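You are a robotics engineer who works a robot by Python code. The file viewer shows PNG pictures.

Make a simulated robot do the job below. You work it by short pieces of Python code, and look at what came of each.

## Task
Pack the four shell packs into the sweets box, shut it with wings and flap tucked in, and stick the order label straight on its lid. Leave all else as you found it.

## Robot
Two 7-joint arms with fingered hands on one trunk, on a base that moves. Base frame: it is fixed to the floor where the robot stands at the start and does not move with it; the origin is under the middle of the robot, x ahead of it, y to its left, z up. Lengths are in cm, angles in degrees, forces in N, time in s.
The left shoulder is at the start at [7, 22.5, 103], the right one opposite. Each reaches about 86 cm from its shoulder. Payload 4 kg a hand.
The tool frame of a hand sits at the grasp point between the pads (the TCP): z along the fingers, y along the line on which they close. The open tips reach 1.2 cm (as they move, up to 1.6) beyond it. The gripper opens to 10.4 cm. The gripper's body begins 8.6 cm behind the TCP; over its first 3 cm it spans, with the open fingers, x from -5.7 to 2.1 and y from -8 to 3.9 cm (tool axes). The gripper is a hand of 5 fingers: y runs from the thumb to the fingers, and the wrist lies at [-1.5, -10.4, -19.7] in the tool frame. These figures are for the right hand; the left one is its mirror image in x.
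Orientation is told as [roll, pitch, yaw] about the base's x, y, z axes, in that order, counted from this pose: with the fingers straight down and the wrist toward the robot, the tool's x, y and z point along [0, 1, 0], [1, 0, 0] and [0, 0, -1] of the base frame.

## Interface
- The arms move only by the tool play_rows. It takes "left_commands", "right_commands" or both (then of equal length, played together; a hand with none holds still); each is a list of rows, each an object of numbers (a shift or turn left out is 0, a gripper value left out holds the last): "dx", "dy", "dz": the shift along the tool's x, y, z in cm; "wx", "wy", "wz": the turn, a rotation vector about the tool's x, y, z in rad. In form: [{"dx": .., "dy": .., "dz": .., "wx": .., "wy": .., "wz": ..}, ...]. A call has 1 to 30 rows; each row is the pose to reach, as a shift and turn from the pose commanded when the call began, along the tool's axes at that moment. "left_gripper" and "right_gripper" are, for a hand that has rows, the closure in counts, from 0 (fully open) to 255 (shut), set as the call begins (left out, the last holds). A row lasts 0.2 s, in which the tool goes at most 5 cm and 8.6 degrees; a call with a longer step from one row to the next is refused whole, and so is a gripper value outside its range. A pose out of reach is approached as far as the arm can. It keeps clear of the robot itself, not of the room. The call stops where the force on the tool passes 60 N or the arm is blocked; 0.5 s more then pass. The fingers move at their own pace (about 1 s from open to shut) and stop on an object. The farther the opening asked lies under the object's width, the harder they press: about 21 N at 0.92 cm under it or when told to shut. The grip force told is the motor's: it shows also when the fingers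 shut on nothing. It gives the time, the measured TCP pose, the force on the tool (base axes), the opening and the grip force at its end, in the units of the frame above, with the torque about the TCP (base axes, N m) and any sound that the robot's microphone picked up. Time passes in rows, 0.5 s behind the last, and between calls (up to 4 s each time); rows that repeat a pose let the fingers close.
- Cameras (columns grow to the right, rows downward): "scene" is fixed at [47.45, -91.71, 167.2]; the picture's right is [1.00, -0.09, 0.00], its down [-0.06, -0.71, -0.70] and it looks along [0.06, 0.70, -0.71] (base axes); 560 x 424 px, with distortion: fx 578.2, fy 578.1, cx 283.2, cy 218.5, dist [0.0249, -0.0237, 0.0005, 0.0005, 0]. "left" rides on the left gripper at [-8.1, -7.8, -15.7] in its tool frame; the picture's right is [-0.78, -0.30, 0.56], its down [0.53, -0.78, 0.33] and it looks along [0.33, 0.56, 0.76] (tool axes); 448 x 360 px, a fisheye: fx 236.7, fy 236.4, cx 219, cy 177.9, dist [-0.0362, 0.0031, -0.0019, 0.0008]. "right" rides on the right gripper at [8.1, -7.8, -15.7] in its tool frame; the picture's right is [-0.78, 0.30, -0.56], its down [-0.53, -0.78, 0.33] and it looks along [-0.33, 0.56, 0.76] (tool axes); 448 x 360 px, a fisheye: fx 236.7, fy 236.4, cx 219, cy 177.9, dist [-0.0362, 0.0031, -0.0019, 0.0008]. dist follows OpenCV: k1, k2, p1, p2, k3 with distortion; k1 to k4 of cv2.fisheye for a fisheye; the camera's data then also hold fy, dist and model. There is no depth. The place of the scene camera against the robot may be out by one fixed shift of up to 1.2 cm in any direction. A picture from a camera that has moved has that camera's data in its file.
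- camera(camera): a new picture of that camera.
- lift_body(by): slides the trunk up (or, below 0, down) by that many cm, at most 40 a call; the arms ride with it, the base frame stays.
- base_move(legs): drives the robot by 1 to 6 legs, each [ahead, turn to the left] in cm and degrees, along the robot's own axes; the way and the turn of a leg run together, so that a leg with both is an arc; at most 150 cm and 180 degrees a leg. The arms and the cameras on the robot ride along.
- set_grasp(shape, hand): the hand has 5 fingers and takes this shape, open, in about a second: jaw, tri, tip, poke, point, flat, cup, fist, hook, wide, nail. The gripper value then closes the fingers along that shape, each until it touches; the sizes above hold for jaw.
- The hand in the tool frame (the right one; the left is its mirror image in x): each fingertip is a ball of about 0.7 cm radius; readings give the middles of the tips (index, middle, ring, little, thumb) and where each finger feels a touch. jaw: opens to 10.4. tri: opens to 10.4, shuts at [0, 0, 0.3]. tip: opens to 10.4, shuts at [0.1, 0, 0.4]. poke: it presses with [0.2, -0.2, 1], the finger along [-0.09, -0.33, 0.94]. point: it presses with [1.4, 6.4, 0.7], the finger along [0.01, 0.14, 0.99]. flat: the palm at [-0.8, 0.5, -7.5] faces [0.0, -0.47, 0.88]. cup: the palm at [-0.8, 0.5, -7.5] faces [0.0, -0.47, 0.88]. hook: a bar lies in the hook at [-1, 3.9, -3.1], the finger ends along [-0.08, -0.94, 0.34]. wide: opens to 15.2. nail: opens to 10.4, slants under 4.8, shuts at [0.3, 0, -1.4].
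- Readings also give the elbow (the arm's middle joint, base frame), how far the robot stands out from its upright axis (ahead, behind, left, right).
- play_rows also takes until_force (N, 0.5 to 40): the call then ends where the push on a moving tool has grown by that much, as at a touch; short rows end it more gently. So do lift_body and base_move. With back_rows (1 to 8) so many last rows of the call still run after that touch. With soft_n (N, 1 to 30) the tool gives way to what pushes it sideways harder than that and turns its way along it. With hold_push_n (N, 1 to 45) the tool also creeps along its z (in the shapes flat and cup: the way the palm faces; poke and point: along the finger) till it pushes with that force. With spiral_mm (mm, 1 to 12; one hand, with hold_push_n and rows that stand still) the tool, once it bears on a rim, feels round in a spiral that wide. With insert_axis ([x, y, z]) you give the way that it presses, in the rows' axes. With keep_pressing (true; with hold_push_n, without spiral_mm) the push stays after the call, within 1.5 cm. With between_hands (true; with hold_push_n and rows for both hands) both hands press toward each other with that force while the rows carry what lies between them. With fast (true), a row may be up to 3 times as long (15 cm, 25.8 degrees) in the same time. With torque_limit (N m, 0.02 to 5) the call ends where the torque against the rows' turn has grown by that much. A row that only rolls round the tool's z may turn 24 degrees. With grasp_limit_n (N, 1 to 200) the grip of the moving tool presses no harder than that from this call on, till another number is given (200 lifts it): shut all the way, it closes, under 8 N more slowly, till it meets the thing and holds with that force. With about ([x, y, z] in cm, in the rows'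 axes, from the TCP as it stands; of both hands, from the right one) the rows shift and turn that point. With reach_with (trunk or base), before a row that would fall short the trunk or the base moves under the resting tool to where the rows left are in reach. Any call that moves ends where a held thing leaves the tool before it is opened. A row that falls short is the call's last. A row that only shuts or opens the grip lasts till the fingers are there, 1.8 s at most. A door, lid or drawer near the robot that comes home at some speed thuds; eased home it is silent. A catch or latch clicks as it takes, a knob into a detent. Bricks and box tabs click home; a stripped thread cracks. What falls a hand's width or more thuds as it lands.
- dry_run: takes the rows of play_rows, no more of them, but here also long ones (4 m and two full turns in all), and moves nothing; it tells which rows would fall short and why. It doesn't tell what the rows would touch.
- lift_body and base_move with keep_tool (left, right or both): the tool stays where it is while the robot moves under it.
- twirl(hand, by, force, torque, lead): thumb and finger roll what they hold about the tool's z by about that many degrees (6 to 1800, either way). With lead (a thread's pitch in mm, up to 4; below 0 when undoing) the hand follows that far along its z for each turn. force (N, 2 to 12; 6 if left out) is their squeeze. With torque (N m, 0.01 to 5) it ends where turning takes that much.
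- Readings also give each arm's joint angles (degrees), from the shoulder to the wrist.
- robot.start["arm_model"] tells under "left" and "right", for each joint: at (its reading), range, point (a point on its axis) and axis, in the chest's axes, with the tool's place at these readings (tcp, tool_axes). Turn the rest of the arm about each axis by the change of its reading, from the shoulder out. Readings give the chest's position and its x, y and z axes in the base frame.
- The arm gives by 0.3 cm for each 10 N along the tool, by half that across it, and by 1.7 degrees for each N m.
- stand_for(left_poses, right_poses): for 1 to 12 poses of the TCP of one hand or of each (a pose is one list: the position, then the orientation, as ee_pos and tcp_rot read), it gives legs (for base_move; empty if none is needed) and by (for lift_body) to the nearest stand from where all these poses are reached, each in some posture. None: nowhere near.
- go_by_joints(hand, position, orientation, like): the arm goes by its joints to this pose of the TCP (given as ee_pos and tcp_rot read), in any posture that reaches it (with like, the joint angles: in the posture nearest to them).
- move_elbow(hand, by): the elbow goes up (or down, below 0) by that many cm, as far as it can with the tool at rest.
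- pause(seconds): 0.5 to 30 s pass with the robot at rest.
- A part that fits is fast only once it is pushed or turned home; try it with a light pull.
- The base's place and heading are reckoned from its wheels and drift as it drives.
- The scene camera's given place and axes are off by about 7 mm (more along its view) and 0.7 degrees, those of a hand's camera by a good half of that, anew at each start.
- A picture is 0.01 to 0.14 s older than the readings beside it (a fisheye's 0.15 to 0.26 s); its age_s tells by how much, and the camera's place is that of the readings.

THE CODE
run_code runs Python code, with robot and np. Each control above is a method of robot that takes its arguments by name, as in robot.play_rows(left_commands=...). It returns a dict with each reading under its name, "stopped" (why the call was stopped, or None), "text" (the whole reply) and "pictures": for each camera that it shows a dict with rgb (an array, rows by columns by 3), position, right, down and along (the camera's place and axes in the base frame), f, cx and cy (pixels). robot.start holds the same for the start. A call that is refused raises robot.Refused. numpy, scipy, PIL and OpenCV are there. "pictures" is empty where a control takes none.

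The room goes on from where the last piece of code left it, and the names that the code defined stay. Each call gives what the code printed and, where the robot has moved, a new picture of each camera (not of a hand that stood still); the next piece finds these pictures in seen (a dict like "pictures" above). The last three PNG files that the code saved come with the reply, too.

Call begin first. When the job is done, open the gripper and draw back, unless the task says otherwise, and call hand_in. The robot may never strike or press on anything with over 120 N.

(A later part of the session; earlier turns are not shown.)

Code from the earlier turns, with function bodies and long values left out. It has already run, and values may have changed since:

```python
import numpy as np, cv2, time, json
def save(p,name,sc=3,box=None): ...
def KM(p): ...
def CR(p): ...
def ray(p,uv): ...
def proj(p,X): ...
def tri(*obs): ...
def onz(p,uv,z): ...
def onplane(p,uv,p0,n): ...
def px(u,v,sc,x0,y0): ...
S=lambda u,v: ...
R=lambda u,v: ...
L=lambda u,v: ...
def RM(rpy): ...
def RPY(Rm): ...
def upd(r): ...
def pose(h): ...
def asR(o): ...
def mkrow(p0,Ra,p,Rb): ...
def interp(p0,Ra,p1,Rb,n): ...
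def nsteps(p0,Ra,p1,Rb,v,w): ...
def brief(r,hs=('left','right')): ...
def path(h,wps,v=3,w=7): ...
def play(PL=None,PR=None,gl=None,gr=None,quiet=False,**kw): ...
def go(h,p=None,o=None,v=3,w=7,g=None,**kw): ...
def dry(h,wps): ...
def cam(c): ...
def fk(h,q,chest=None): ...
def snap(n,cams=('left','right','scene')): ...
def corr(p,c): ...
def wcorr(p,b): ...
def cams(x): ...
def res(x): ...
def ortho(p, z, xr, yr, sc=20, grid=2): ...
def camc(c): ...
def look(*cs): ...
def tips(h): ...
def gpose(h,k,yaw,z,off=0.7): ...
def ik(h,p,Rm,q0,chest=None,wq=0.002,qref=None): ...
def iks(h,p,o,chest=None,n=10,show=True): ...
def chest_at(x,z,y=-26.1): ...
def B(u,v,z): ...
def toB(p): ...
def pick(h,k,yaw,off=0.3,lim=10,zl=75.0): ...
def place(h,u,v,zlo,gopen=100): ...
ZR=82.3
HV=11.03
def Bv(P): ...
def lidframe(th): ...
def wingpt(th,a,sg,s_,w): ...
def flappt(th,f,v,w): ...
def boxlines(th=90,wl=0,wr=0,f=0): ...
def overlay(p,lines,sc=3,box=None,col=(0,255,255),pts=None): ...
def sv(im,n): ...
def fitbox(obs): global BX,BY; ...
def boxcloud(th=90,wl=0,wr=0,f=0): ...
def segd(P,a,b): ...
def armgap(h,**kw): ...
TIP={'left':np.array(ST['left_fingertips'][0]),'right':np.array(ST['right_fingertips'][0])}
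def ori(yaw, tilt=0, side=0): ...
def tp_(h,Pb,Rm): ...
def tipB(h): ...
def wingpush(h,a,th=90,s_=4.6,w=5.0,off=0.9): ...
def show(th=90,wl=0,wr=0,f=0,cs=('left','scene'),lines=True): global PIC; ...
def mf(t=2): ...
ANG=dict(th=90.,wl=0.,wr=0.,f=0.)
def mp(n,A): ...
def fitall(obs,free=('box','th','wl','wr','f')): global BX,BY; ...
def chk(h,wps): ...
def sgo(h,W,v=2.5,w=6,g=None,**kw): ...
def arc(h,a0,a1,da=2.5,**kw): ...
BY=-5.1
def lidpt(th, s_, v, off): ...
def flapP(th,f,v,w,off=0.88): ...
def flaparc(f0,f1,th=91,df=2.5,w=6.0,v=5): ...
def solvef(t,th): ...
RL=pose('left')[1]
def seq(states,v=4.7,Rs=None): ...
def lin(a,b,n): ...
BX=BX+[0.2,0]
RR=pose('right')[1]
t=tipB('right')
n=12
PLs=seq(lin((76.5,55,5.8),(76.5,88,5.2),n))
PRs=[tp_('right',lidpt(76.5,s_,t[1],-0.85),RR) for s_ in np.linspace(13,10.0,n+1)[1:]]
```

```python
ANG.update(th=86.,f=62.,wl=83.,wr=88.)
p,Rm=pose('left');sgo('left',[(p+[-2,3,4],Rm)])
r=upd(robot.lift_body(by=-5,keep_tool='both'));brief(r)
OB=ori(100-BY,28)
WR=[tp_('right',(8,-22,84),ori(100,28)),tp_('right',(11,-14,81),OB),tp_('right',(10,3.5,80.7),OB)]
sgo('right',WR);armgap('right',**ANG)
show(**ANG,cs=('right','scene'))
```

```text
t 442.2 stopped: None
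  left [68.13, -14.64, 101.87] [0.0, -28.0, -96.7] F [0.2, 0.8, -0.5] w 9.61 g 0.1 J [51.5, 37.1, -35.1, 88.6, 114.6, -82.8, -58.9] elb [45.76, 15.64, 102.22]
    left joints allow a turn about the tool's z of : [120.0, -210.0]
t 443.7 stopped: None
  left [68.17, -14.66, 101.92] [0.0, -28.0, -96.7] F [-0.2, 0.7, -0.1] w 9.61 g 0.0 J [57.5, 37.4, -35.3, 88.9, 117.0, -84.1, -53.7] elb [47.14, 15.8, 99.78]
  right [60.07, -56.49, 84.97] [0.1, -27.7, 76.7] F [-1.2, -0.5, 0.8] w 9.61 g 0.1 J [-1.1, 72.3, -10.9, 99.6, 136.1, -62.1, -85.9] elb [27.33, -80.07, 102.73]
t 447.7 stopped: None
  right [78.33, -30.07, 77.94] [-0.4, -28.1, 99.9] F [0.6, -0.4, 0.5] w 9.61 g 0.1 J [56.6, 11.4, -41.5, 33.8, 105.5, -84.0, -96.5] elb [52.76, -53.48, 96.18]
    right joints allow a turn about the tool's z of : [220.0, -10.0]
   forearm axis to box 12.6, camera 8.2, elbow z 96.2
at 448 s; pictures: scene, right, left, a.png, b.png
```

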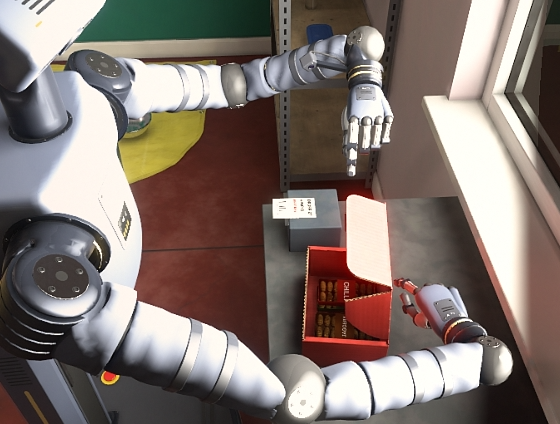

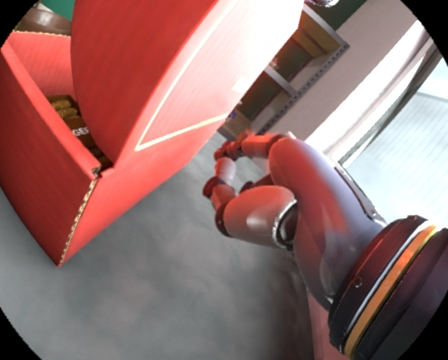

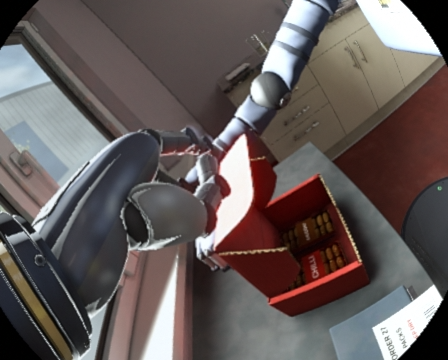

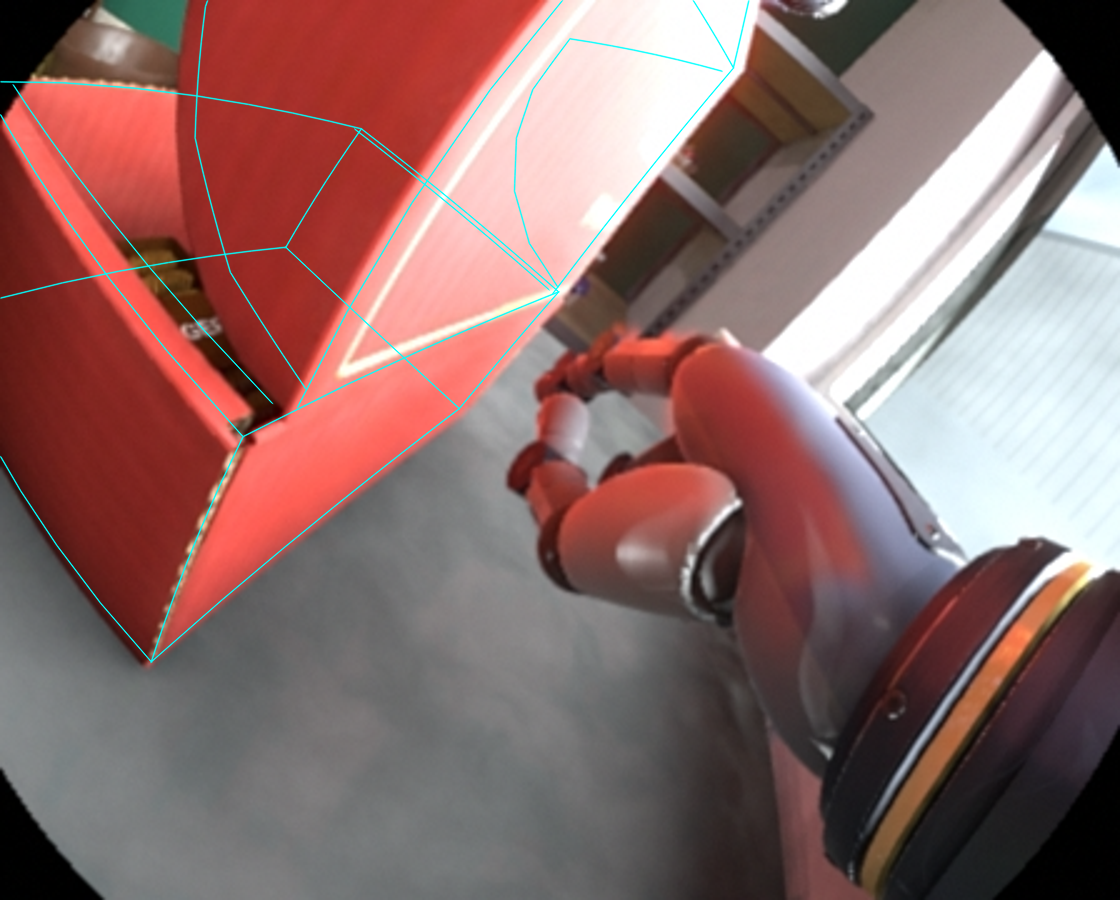

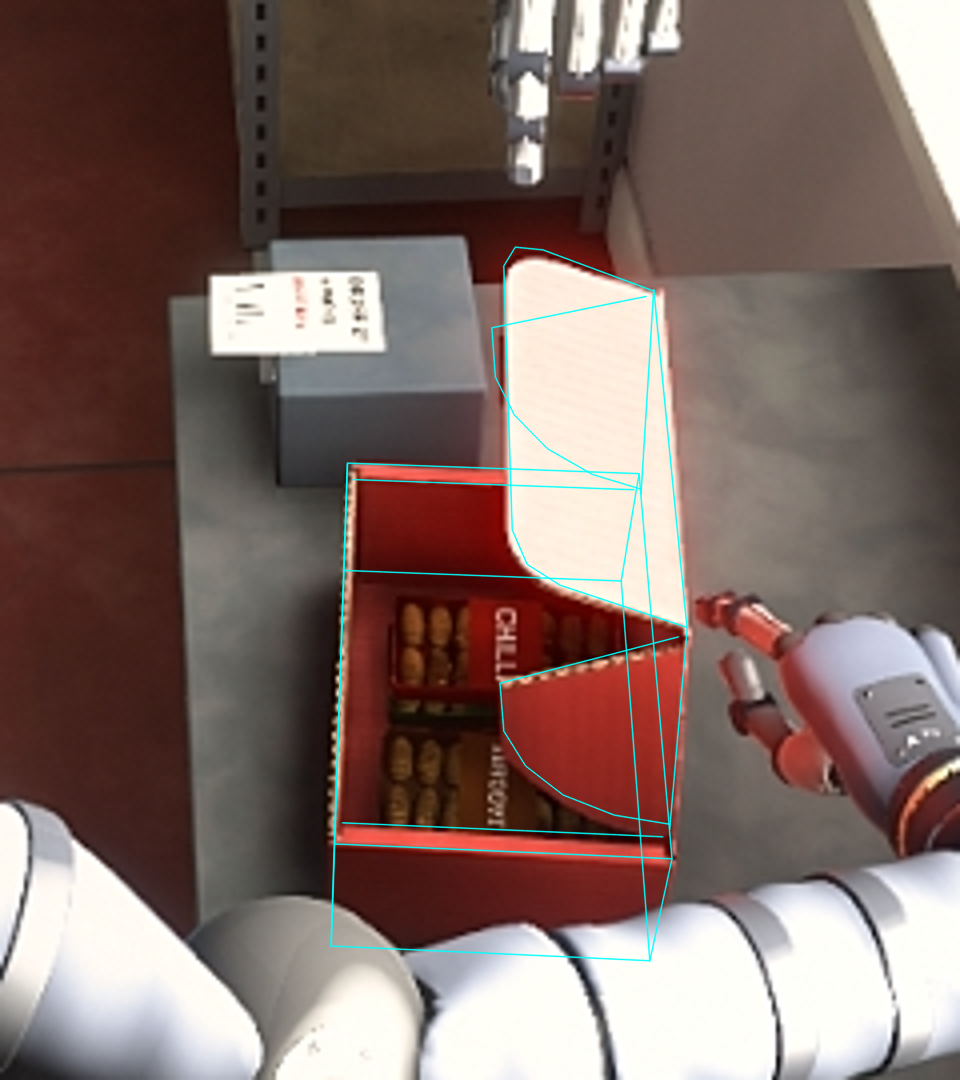

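```python
print(tips('right')[0])
sgo('right',[tp_('right',(8.3,3.5,80.7),OB)],v=0.6)
q=np.array([70.3,-24.3,80.7])
sgo('right',[(q-OB@TIP['right'],OB)],v=0.35,until_force=4);mf(1)
BX=np.array([62.05,-27.2]);BY=-3.5
show(**ANG,cs=('left','right','scene'))
```

```text
[ 76.01 -24.96  80.95]
t 449.4 stopped: None
  right [76.19, -30.05, 77.77] [0.2, -28.1, 100.1] F [0.1, -0.2, -0.1] w 9.61 g 0.1 J [51.9, 14.8, -41.2, 44.3, 105.3, -82.4, -91.7] elb [51.09, -55.6, 94.7]
    right_touch : [[1.83, 6.7, 0.52], None, None, None, None]
    right joints allow a turn about the tool's z of : [230.0, -20.0]
t 452.3 stopped: None
  right [72.73, -29.35, 77.77] [0.4, -28.1, 99.6] F [-0.4, 1.1, -0.4] w 9.61 g 0.0 J [45.5, 20.3, -42.8, 60.0, 106.1, -77.3, -84.8] elb [48.32, -58.45, 92.28]
    right joints allow a turn about the tool's z of : [240.0, -90.0]
meanF L [-0.17, 0.07, 0.07] R [0.32, 0.13, 0.15] touch None None
at 454 s; pictures: scene, right, a.png, b.png, c.png
```

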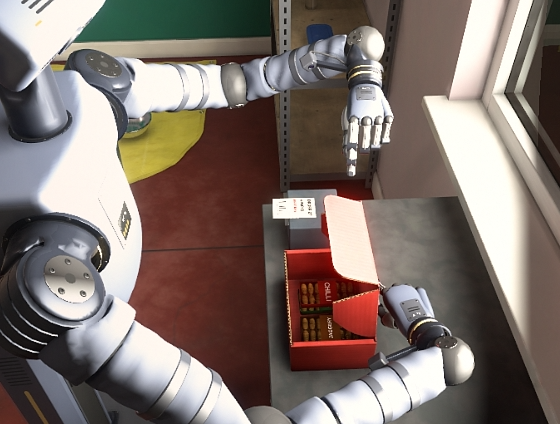

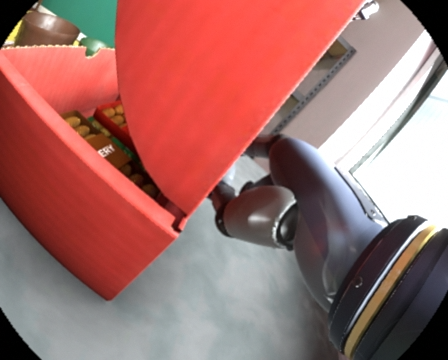

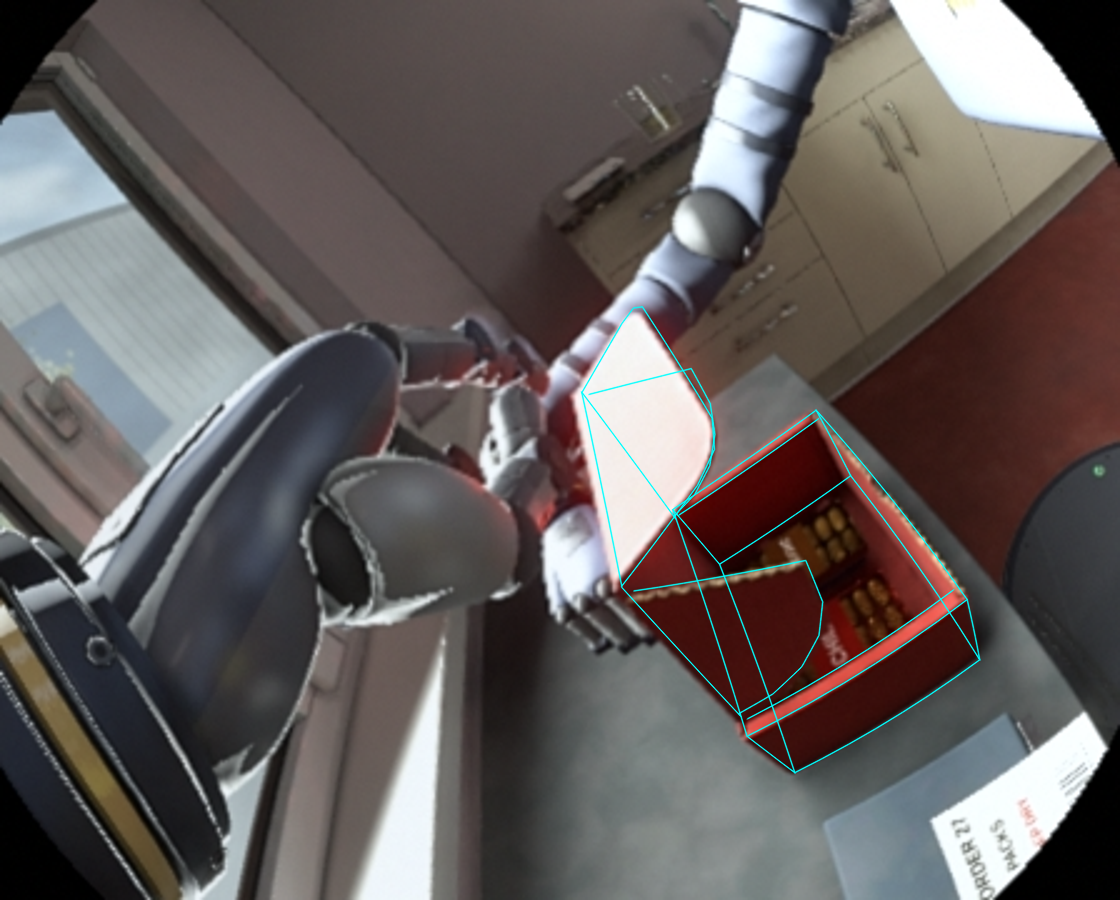

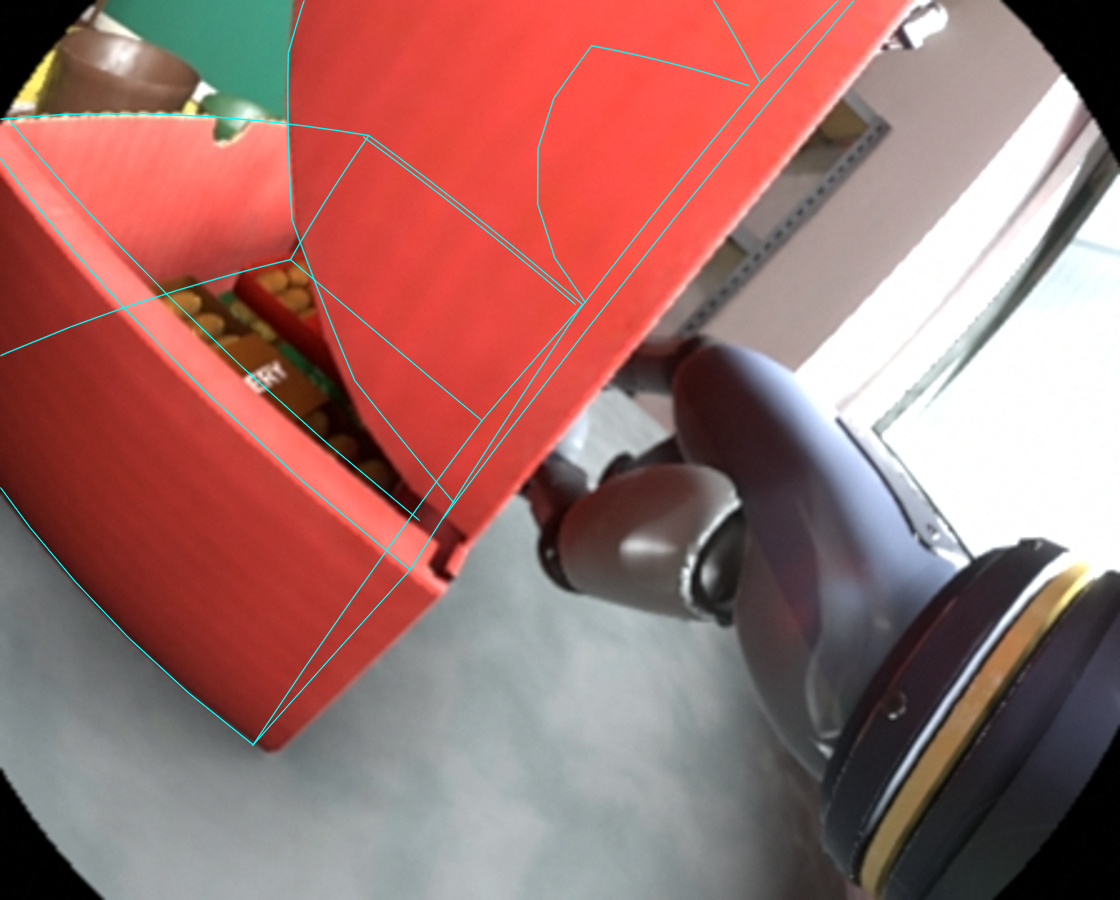

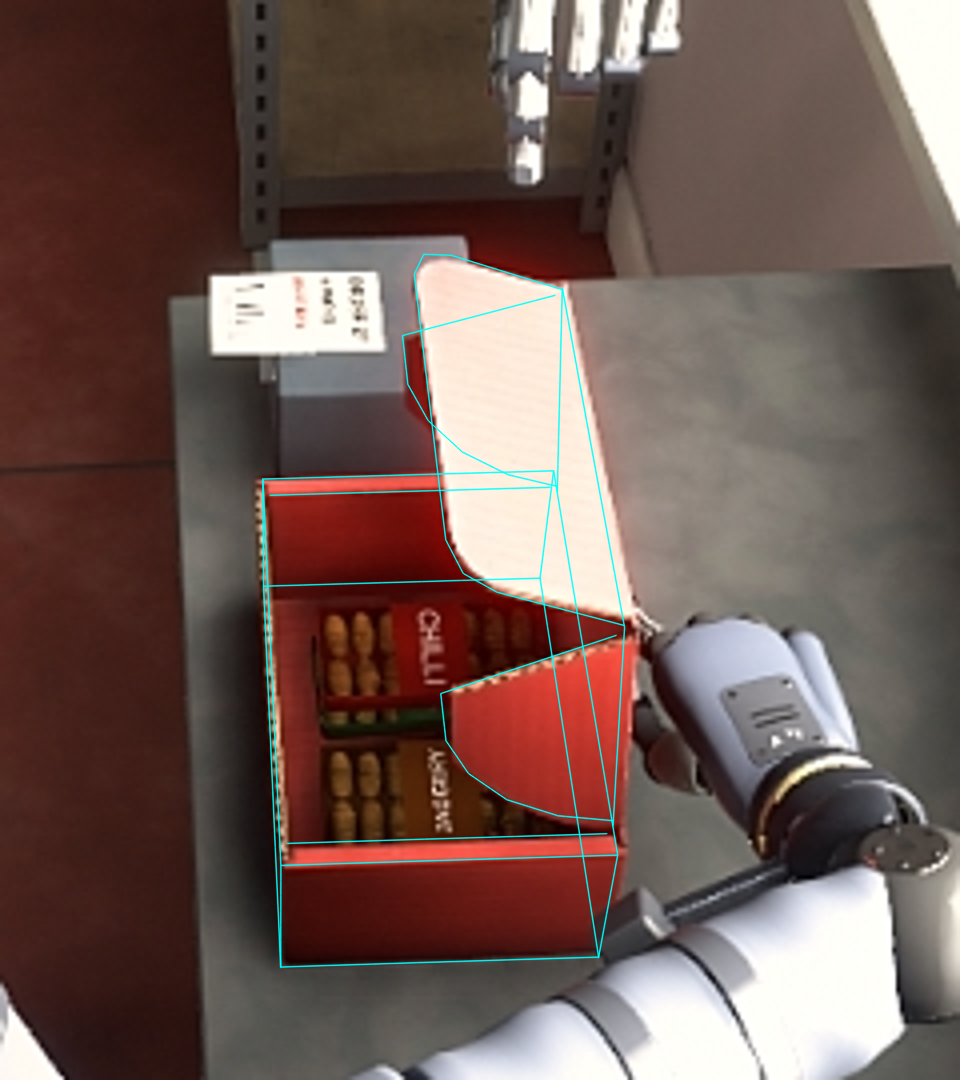

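```python
HU=7.3
FLt=(-HU,HV,ZR);FRt=(-HU,-HV,ZR);BLt=(HU,HV,ZR);BRt=(HU,-HV,ZR);FRb=(-HU,-HV,74.0);BRb=(HU,-HV,74.0);FLb=(-HU,HV,74.0)
fitall({'scene':dict(FLt=(257,480),FRt=(284,867),BRt=(627,855),FRb=(284,962),wL=(404,338),wR=(450,693),lL=(565,288)),'left':dict(wL=(801,566),FLt=(969,604),FRt=(815,410),BLt=(743,740),FLb=(980,660)),'right':dict(BRb=(272,751),BRt=(445,590))})
sgo('right',[tp_('right',(8.1,5.0,80.9),OB)],v=0.5)
def fo(t): return ori(-55,np.interp(t,[0,1],[25,38]))
th=ANG['th']
WL=[tp_('left',flapP(th,62,5.5,6.2,4),fo(0)),tp_('left',flapP(th,62,5.5,6.2,1.8),fo(0))]
print(chk('left',WL+[tp_('left',flapP(55,100,5.5,5.6),fo(.6)),tp_('left',flapP(25,106,5.5,5),fo(1))]))
sgo('left',WL,v=1.5)
show(**ANG,cs=('left','right','scene'))
```

```text
box [ 62.38 -27.15  -2.87] {'th': np.float64(85.4), 'wl': np.float64(83.0), 'wr': np.float64(88.0), 'f': np.float64(62.0)} res [ 1.9 -0.3  1.1 -0.5  0.6 -0.9  1.   1.   0.5 -0.7  0.2 -0.   0.1 -0.6  0.6 -0.6 -1.6 -1.6 -1.1  0.8 -0.2  0.1 -0.9 -0.1  0.6  0.7 -1.2 -1.5]
t 455.0 stopped: None
  right [73.13, -27.85, 77.88] [-0.1, -27.8, 100.2] F [-0.3, -0.5, 0.8] w 9.61 g 0.1 J [46.6, 18.1, -43.2, 58.5, 105.2, -76.8, -84.8] elb [48.97, -57.11, 92.36]
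    right joints allow a turn about the tool's z of : [240.0, -60.0]
True
t 457.1 stopped: None
  left [61.87, -15.92, 97.63] [-0.2, -24.9, -57.3] F [0.7, -1.2, -0.6] w 9.61 g 0.1 J [40.2, 56.7, -36.4, 131.5, 74.9, -50.5, 1.5] elb [36.86, 23.33, 99.57]
    left joints allow a turn about the tool's z of : [200.0, -80.0]
at 458 s; pictures: scene, right, left, a.png, b.png, c.png
```

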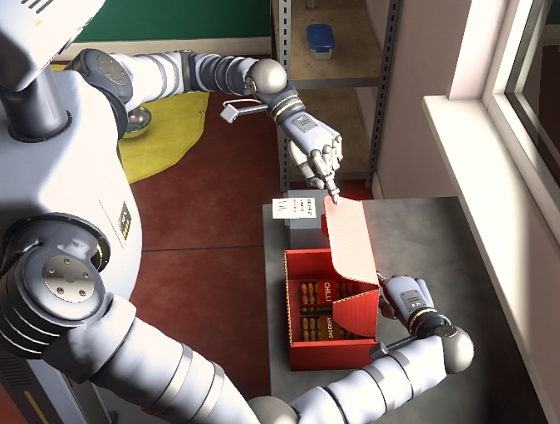

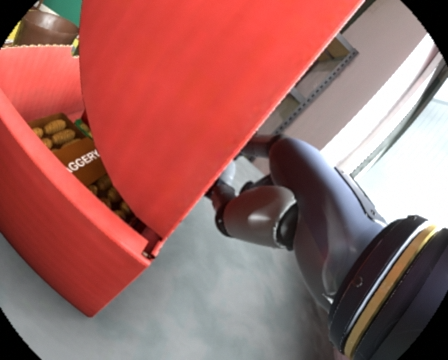

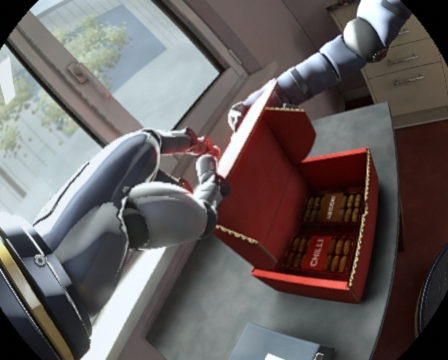

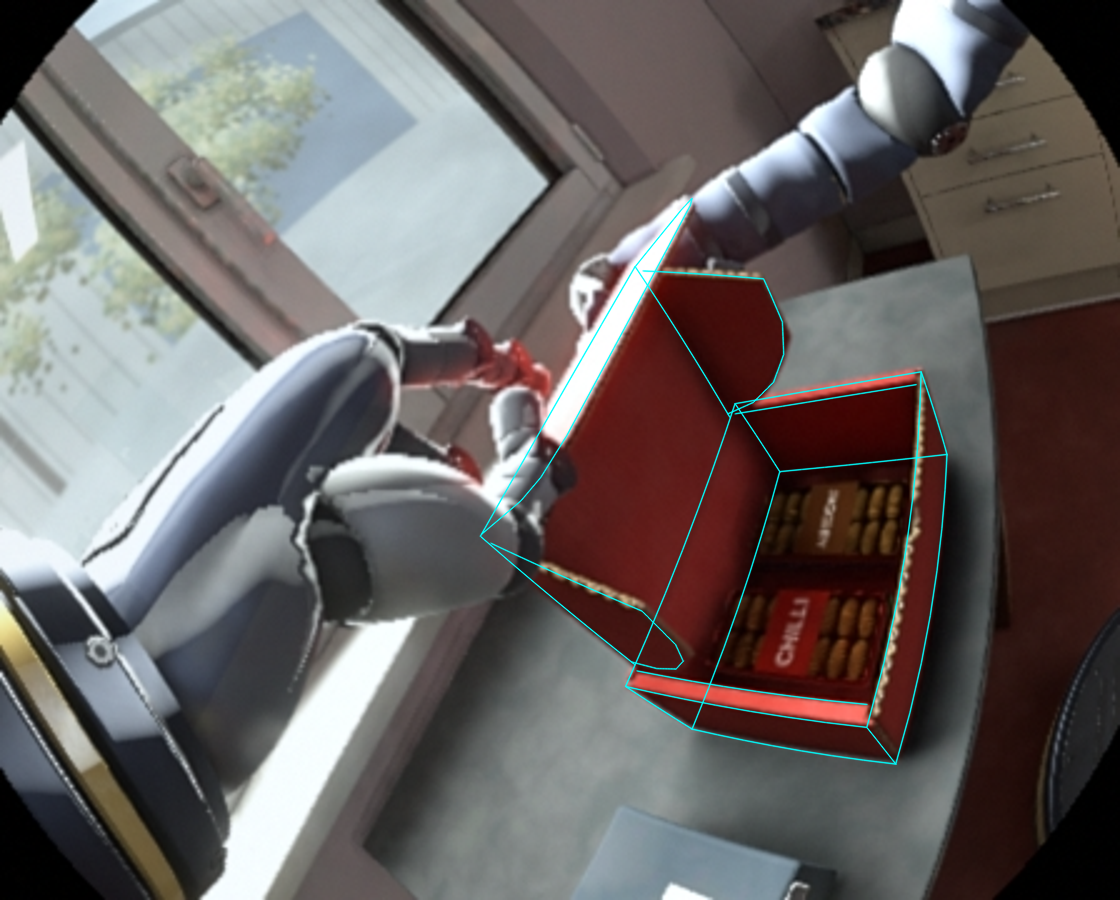

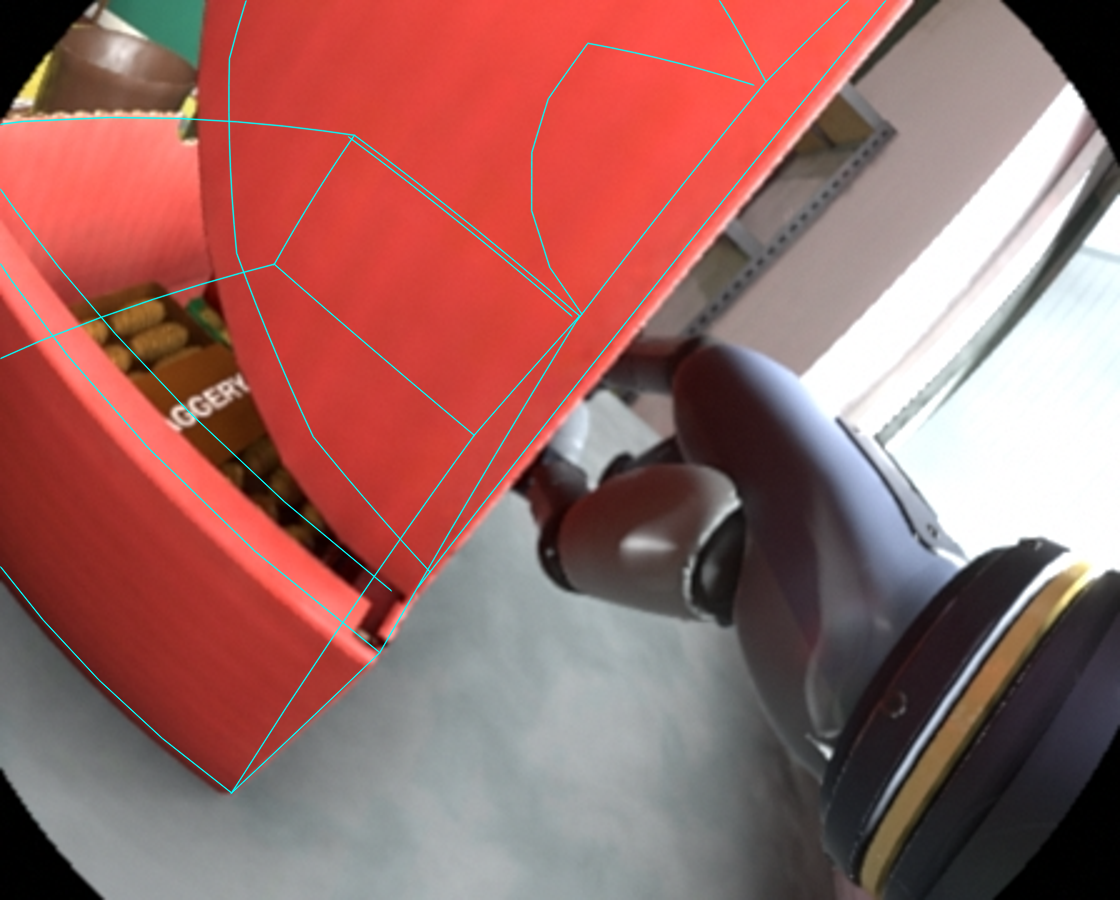

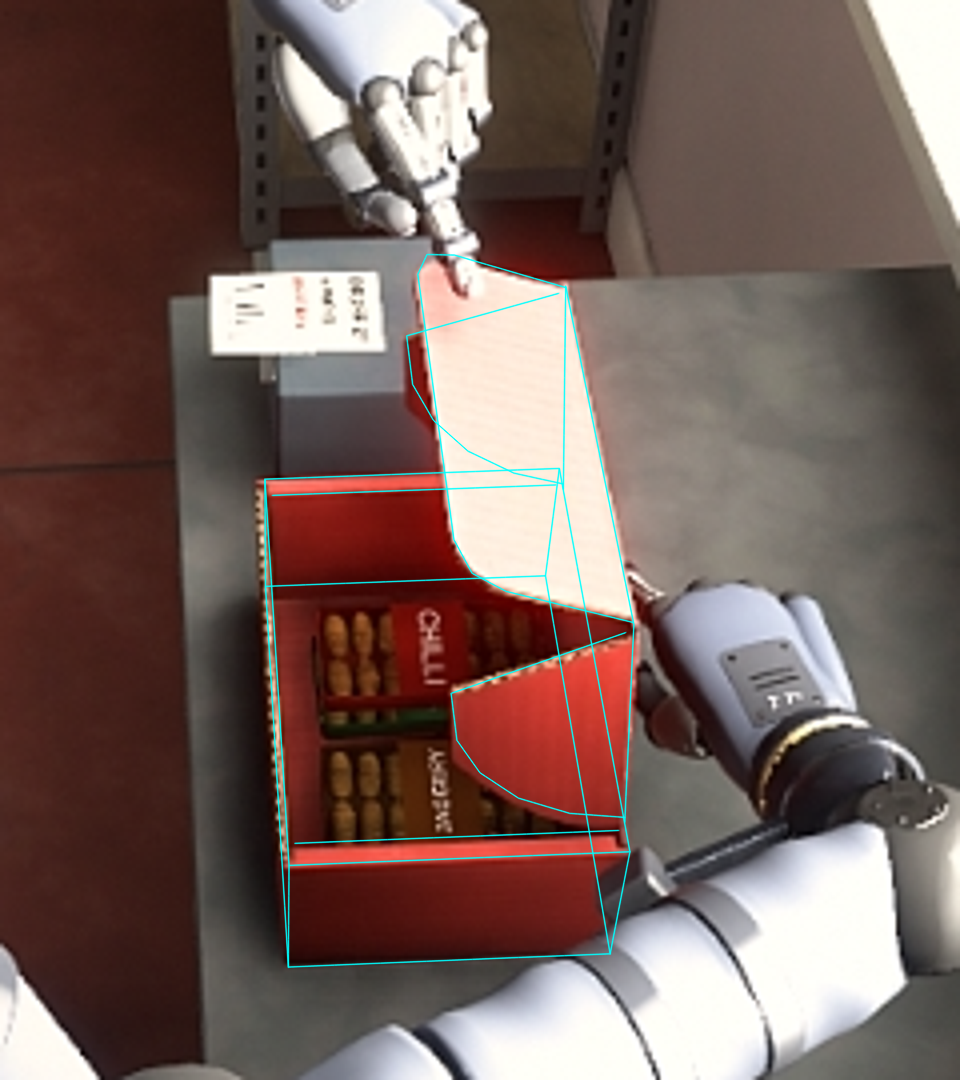

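```python
def cl(a,b,n):
    return [tp_('left',flapP(th,f,5.5,w),fo(t)) for th,f,w,t in np.linspace(a,b,n+1)[1:]]
S0=(85,50,6.2,0);S1=(80,85,6.0,0.15);S2=(62,95,5.8,0.45)
r=play(cl(S0,S1,12)+cl(S1,S2,14),until_force=7);mf(1)
show(62,83,88,95,cs=('left','right','scene'))
```

```text
t 463.2 stopped: None
  left [56.2, -16.28, 88.92] [0.3, -30.9, -58.0] F [0.3, -0.3, 2.4] w 0.02 g 0.0 J [15.6, 64.8, -37.9, 137.2, 61.9, -26.8, -3.4] elb [28.85, 25.64, 98.84]
    left_touch : [[-1.12, 6.19, 0.53], None, None, None, None]
    left joints allow a turn about the tool's z of : [240.0, -20.0]
meanF L [0.12, -0.06, 2.13] R [0.22, -0.11, -0.07] touch [[-1.27, 6.1, 0.5], None, None, None, None] None
at 465 s; pictures: scene, left, a.png, b.png, c.png
```

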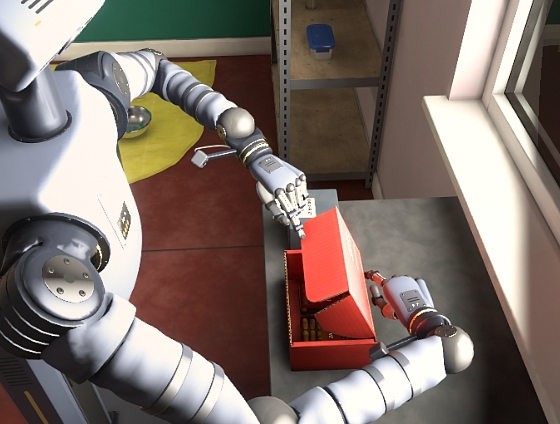

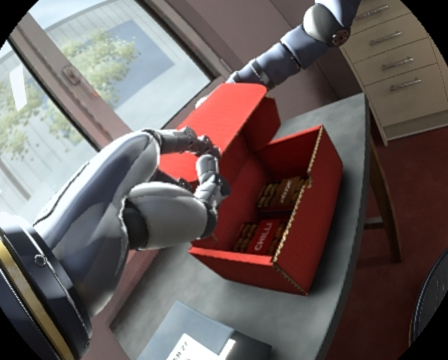

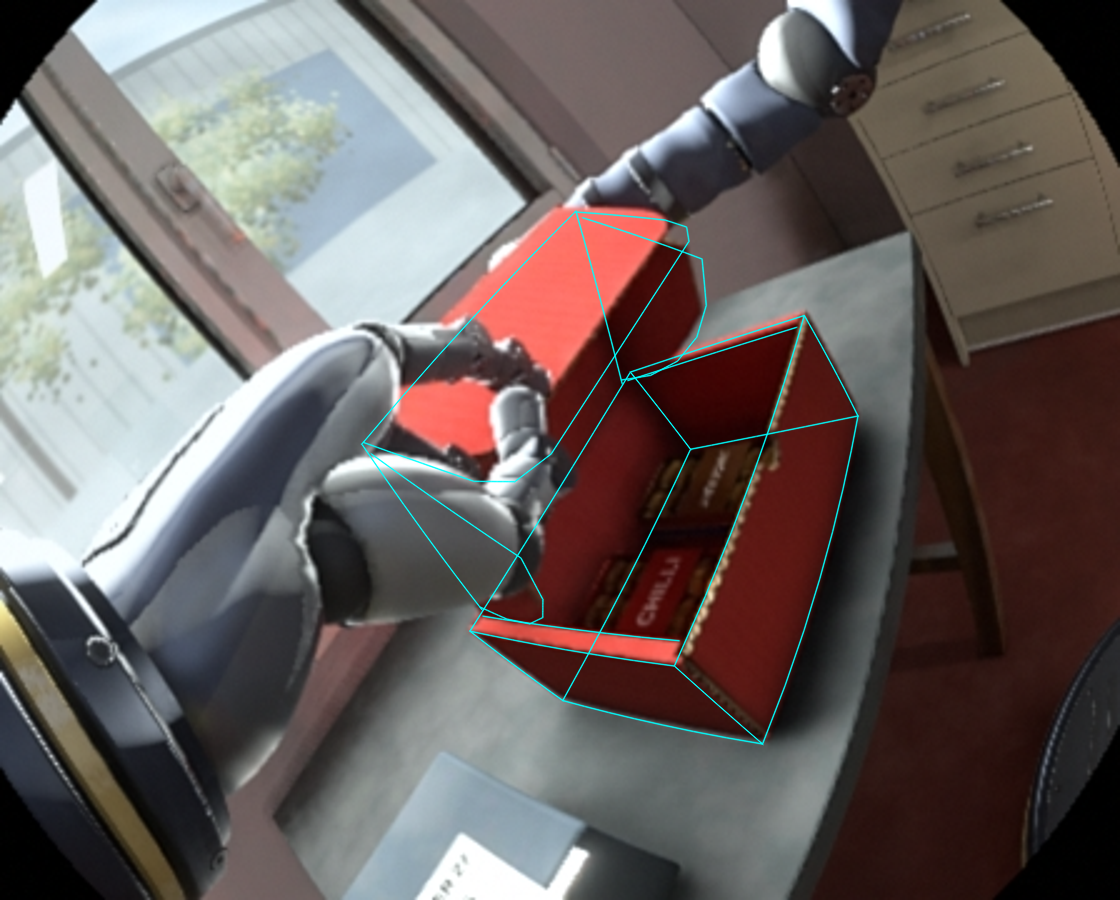

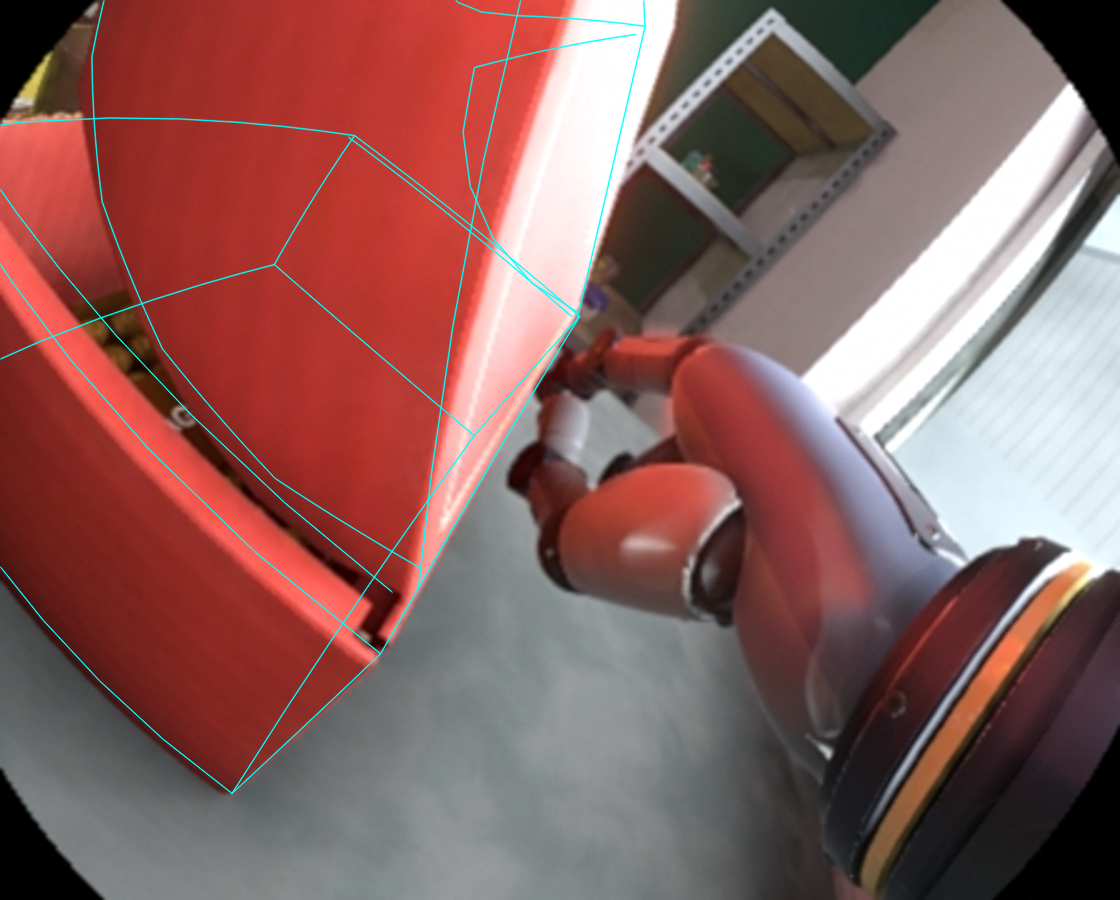

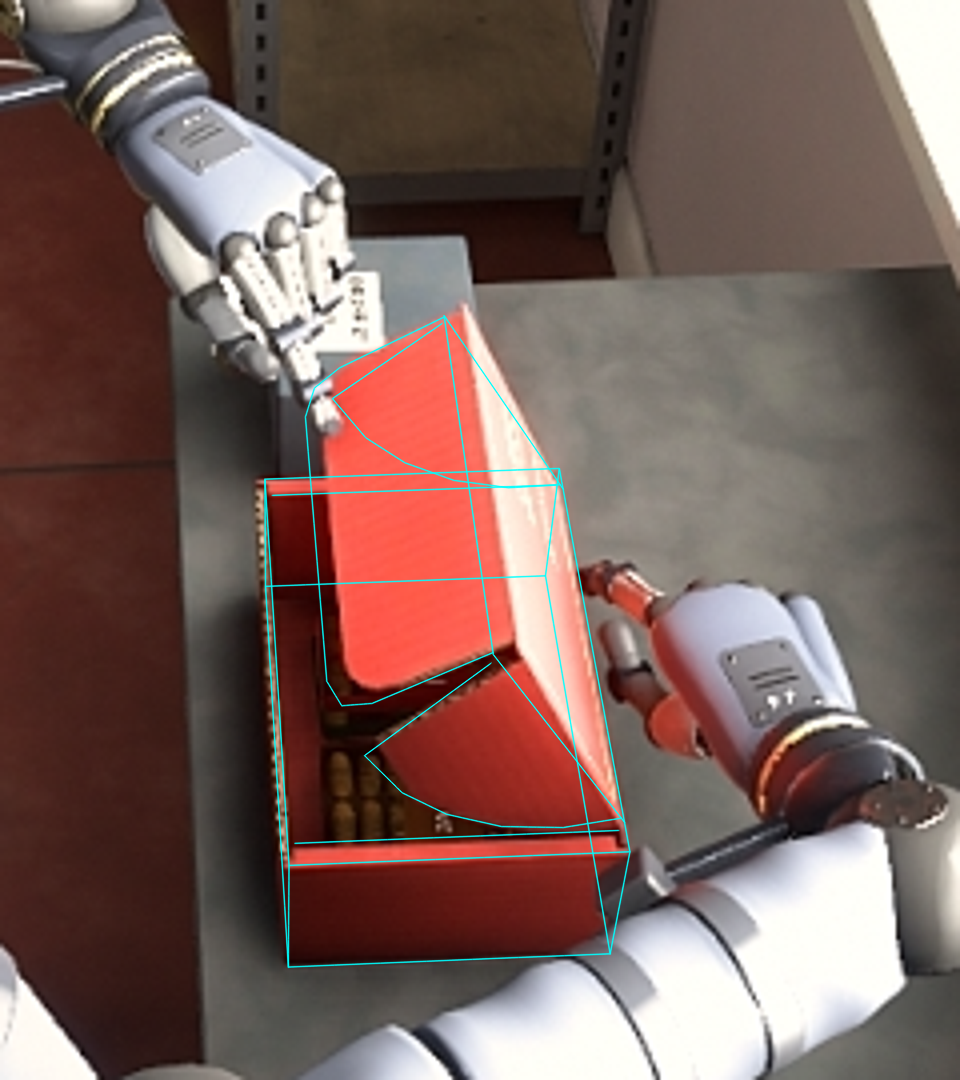

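```python
ANG.update(th=65.,f=95.)
fitall({'scene':dict(lR=(514,645),lL=(463,305),wR=(378,741))},free=('th',))
t=tipB('left');print(t,solvef(t,ANG['th']))
th=ANG['th'];OL=ori(100,18)
sgo('right',[tp_('right',(10,4,82),OB),tp_('right',(9.5,1.5,90),OL),tp_('right',lidpt(th,9,1.5,2.0),OL)],v=1.5)
r=sgo('right',[tp_('right',lidpt(th-1.5,9,1.5,0.95),OL)],v=0.3,until_force=3);mf(1)
show(th-1,83,88,95,cs=('left','right','scene'))
```

```text
box [ 62.38 -27.15  -2.87] {'th': np.float64(66.1), 'wl': np.float64(83.0), 'wr': np.float64(88.0), 'f': np.float64(95.0)} res [ 0.6  0.3  0.2  0.6 -0.5  0.5]
[-4.85  5.4  92.11] (np.float64(96.88975406559852), np.float64(7.108677759440237))
t 467.6 stopped: None
  right [69.87, -31.58, 89.34] [-0.2, -18.0, 97.3] F [-0.5, -0.7, 1.2] w 9.61 g 0.1 J [51.8, 30.7, -43.8, 86.3, 100.8, -77.9, -57.4] elb [48.49, -63.91, 96.3]
    left_touch : [[-1.2, 6.2, 0.48], None, None, None, None]
    right joints allow a turn about the tool's z of : [200.0, -130.0]
t 468.9 stopped: None
  right [69.06, -31.38, 88.94] [-0.2, -18.0, 97.3] F [-0.2, 0.3, 0.2] w 9.61 g 0.0 J [50.5, 31.5, -43.8, 88.5, 100.5, -77.1, -56.6] elb [48.28, -64.32, 95.81]
    left_touch : [[-1.24, 6.07, 0.57], None, None, None, None]
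    right joints allow a turn about the tool's z of : [200.0, -130.0]
meanF L [-0.31, 0.31, 1.53] R [0.32, -0.01, -0.12] touch [[-1.1, 6.12, 0.51], None, None, None, None] None
at 470 s; pictures: scene, right, a.png, b.png, c.png
```

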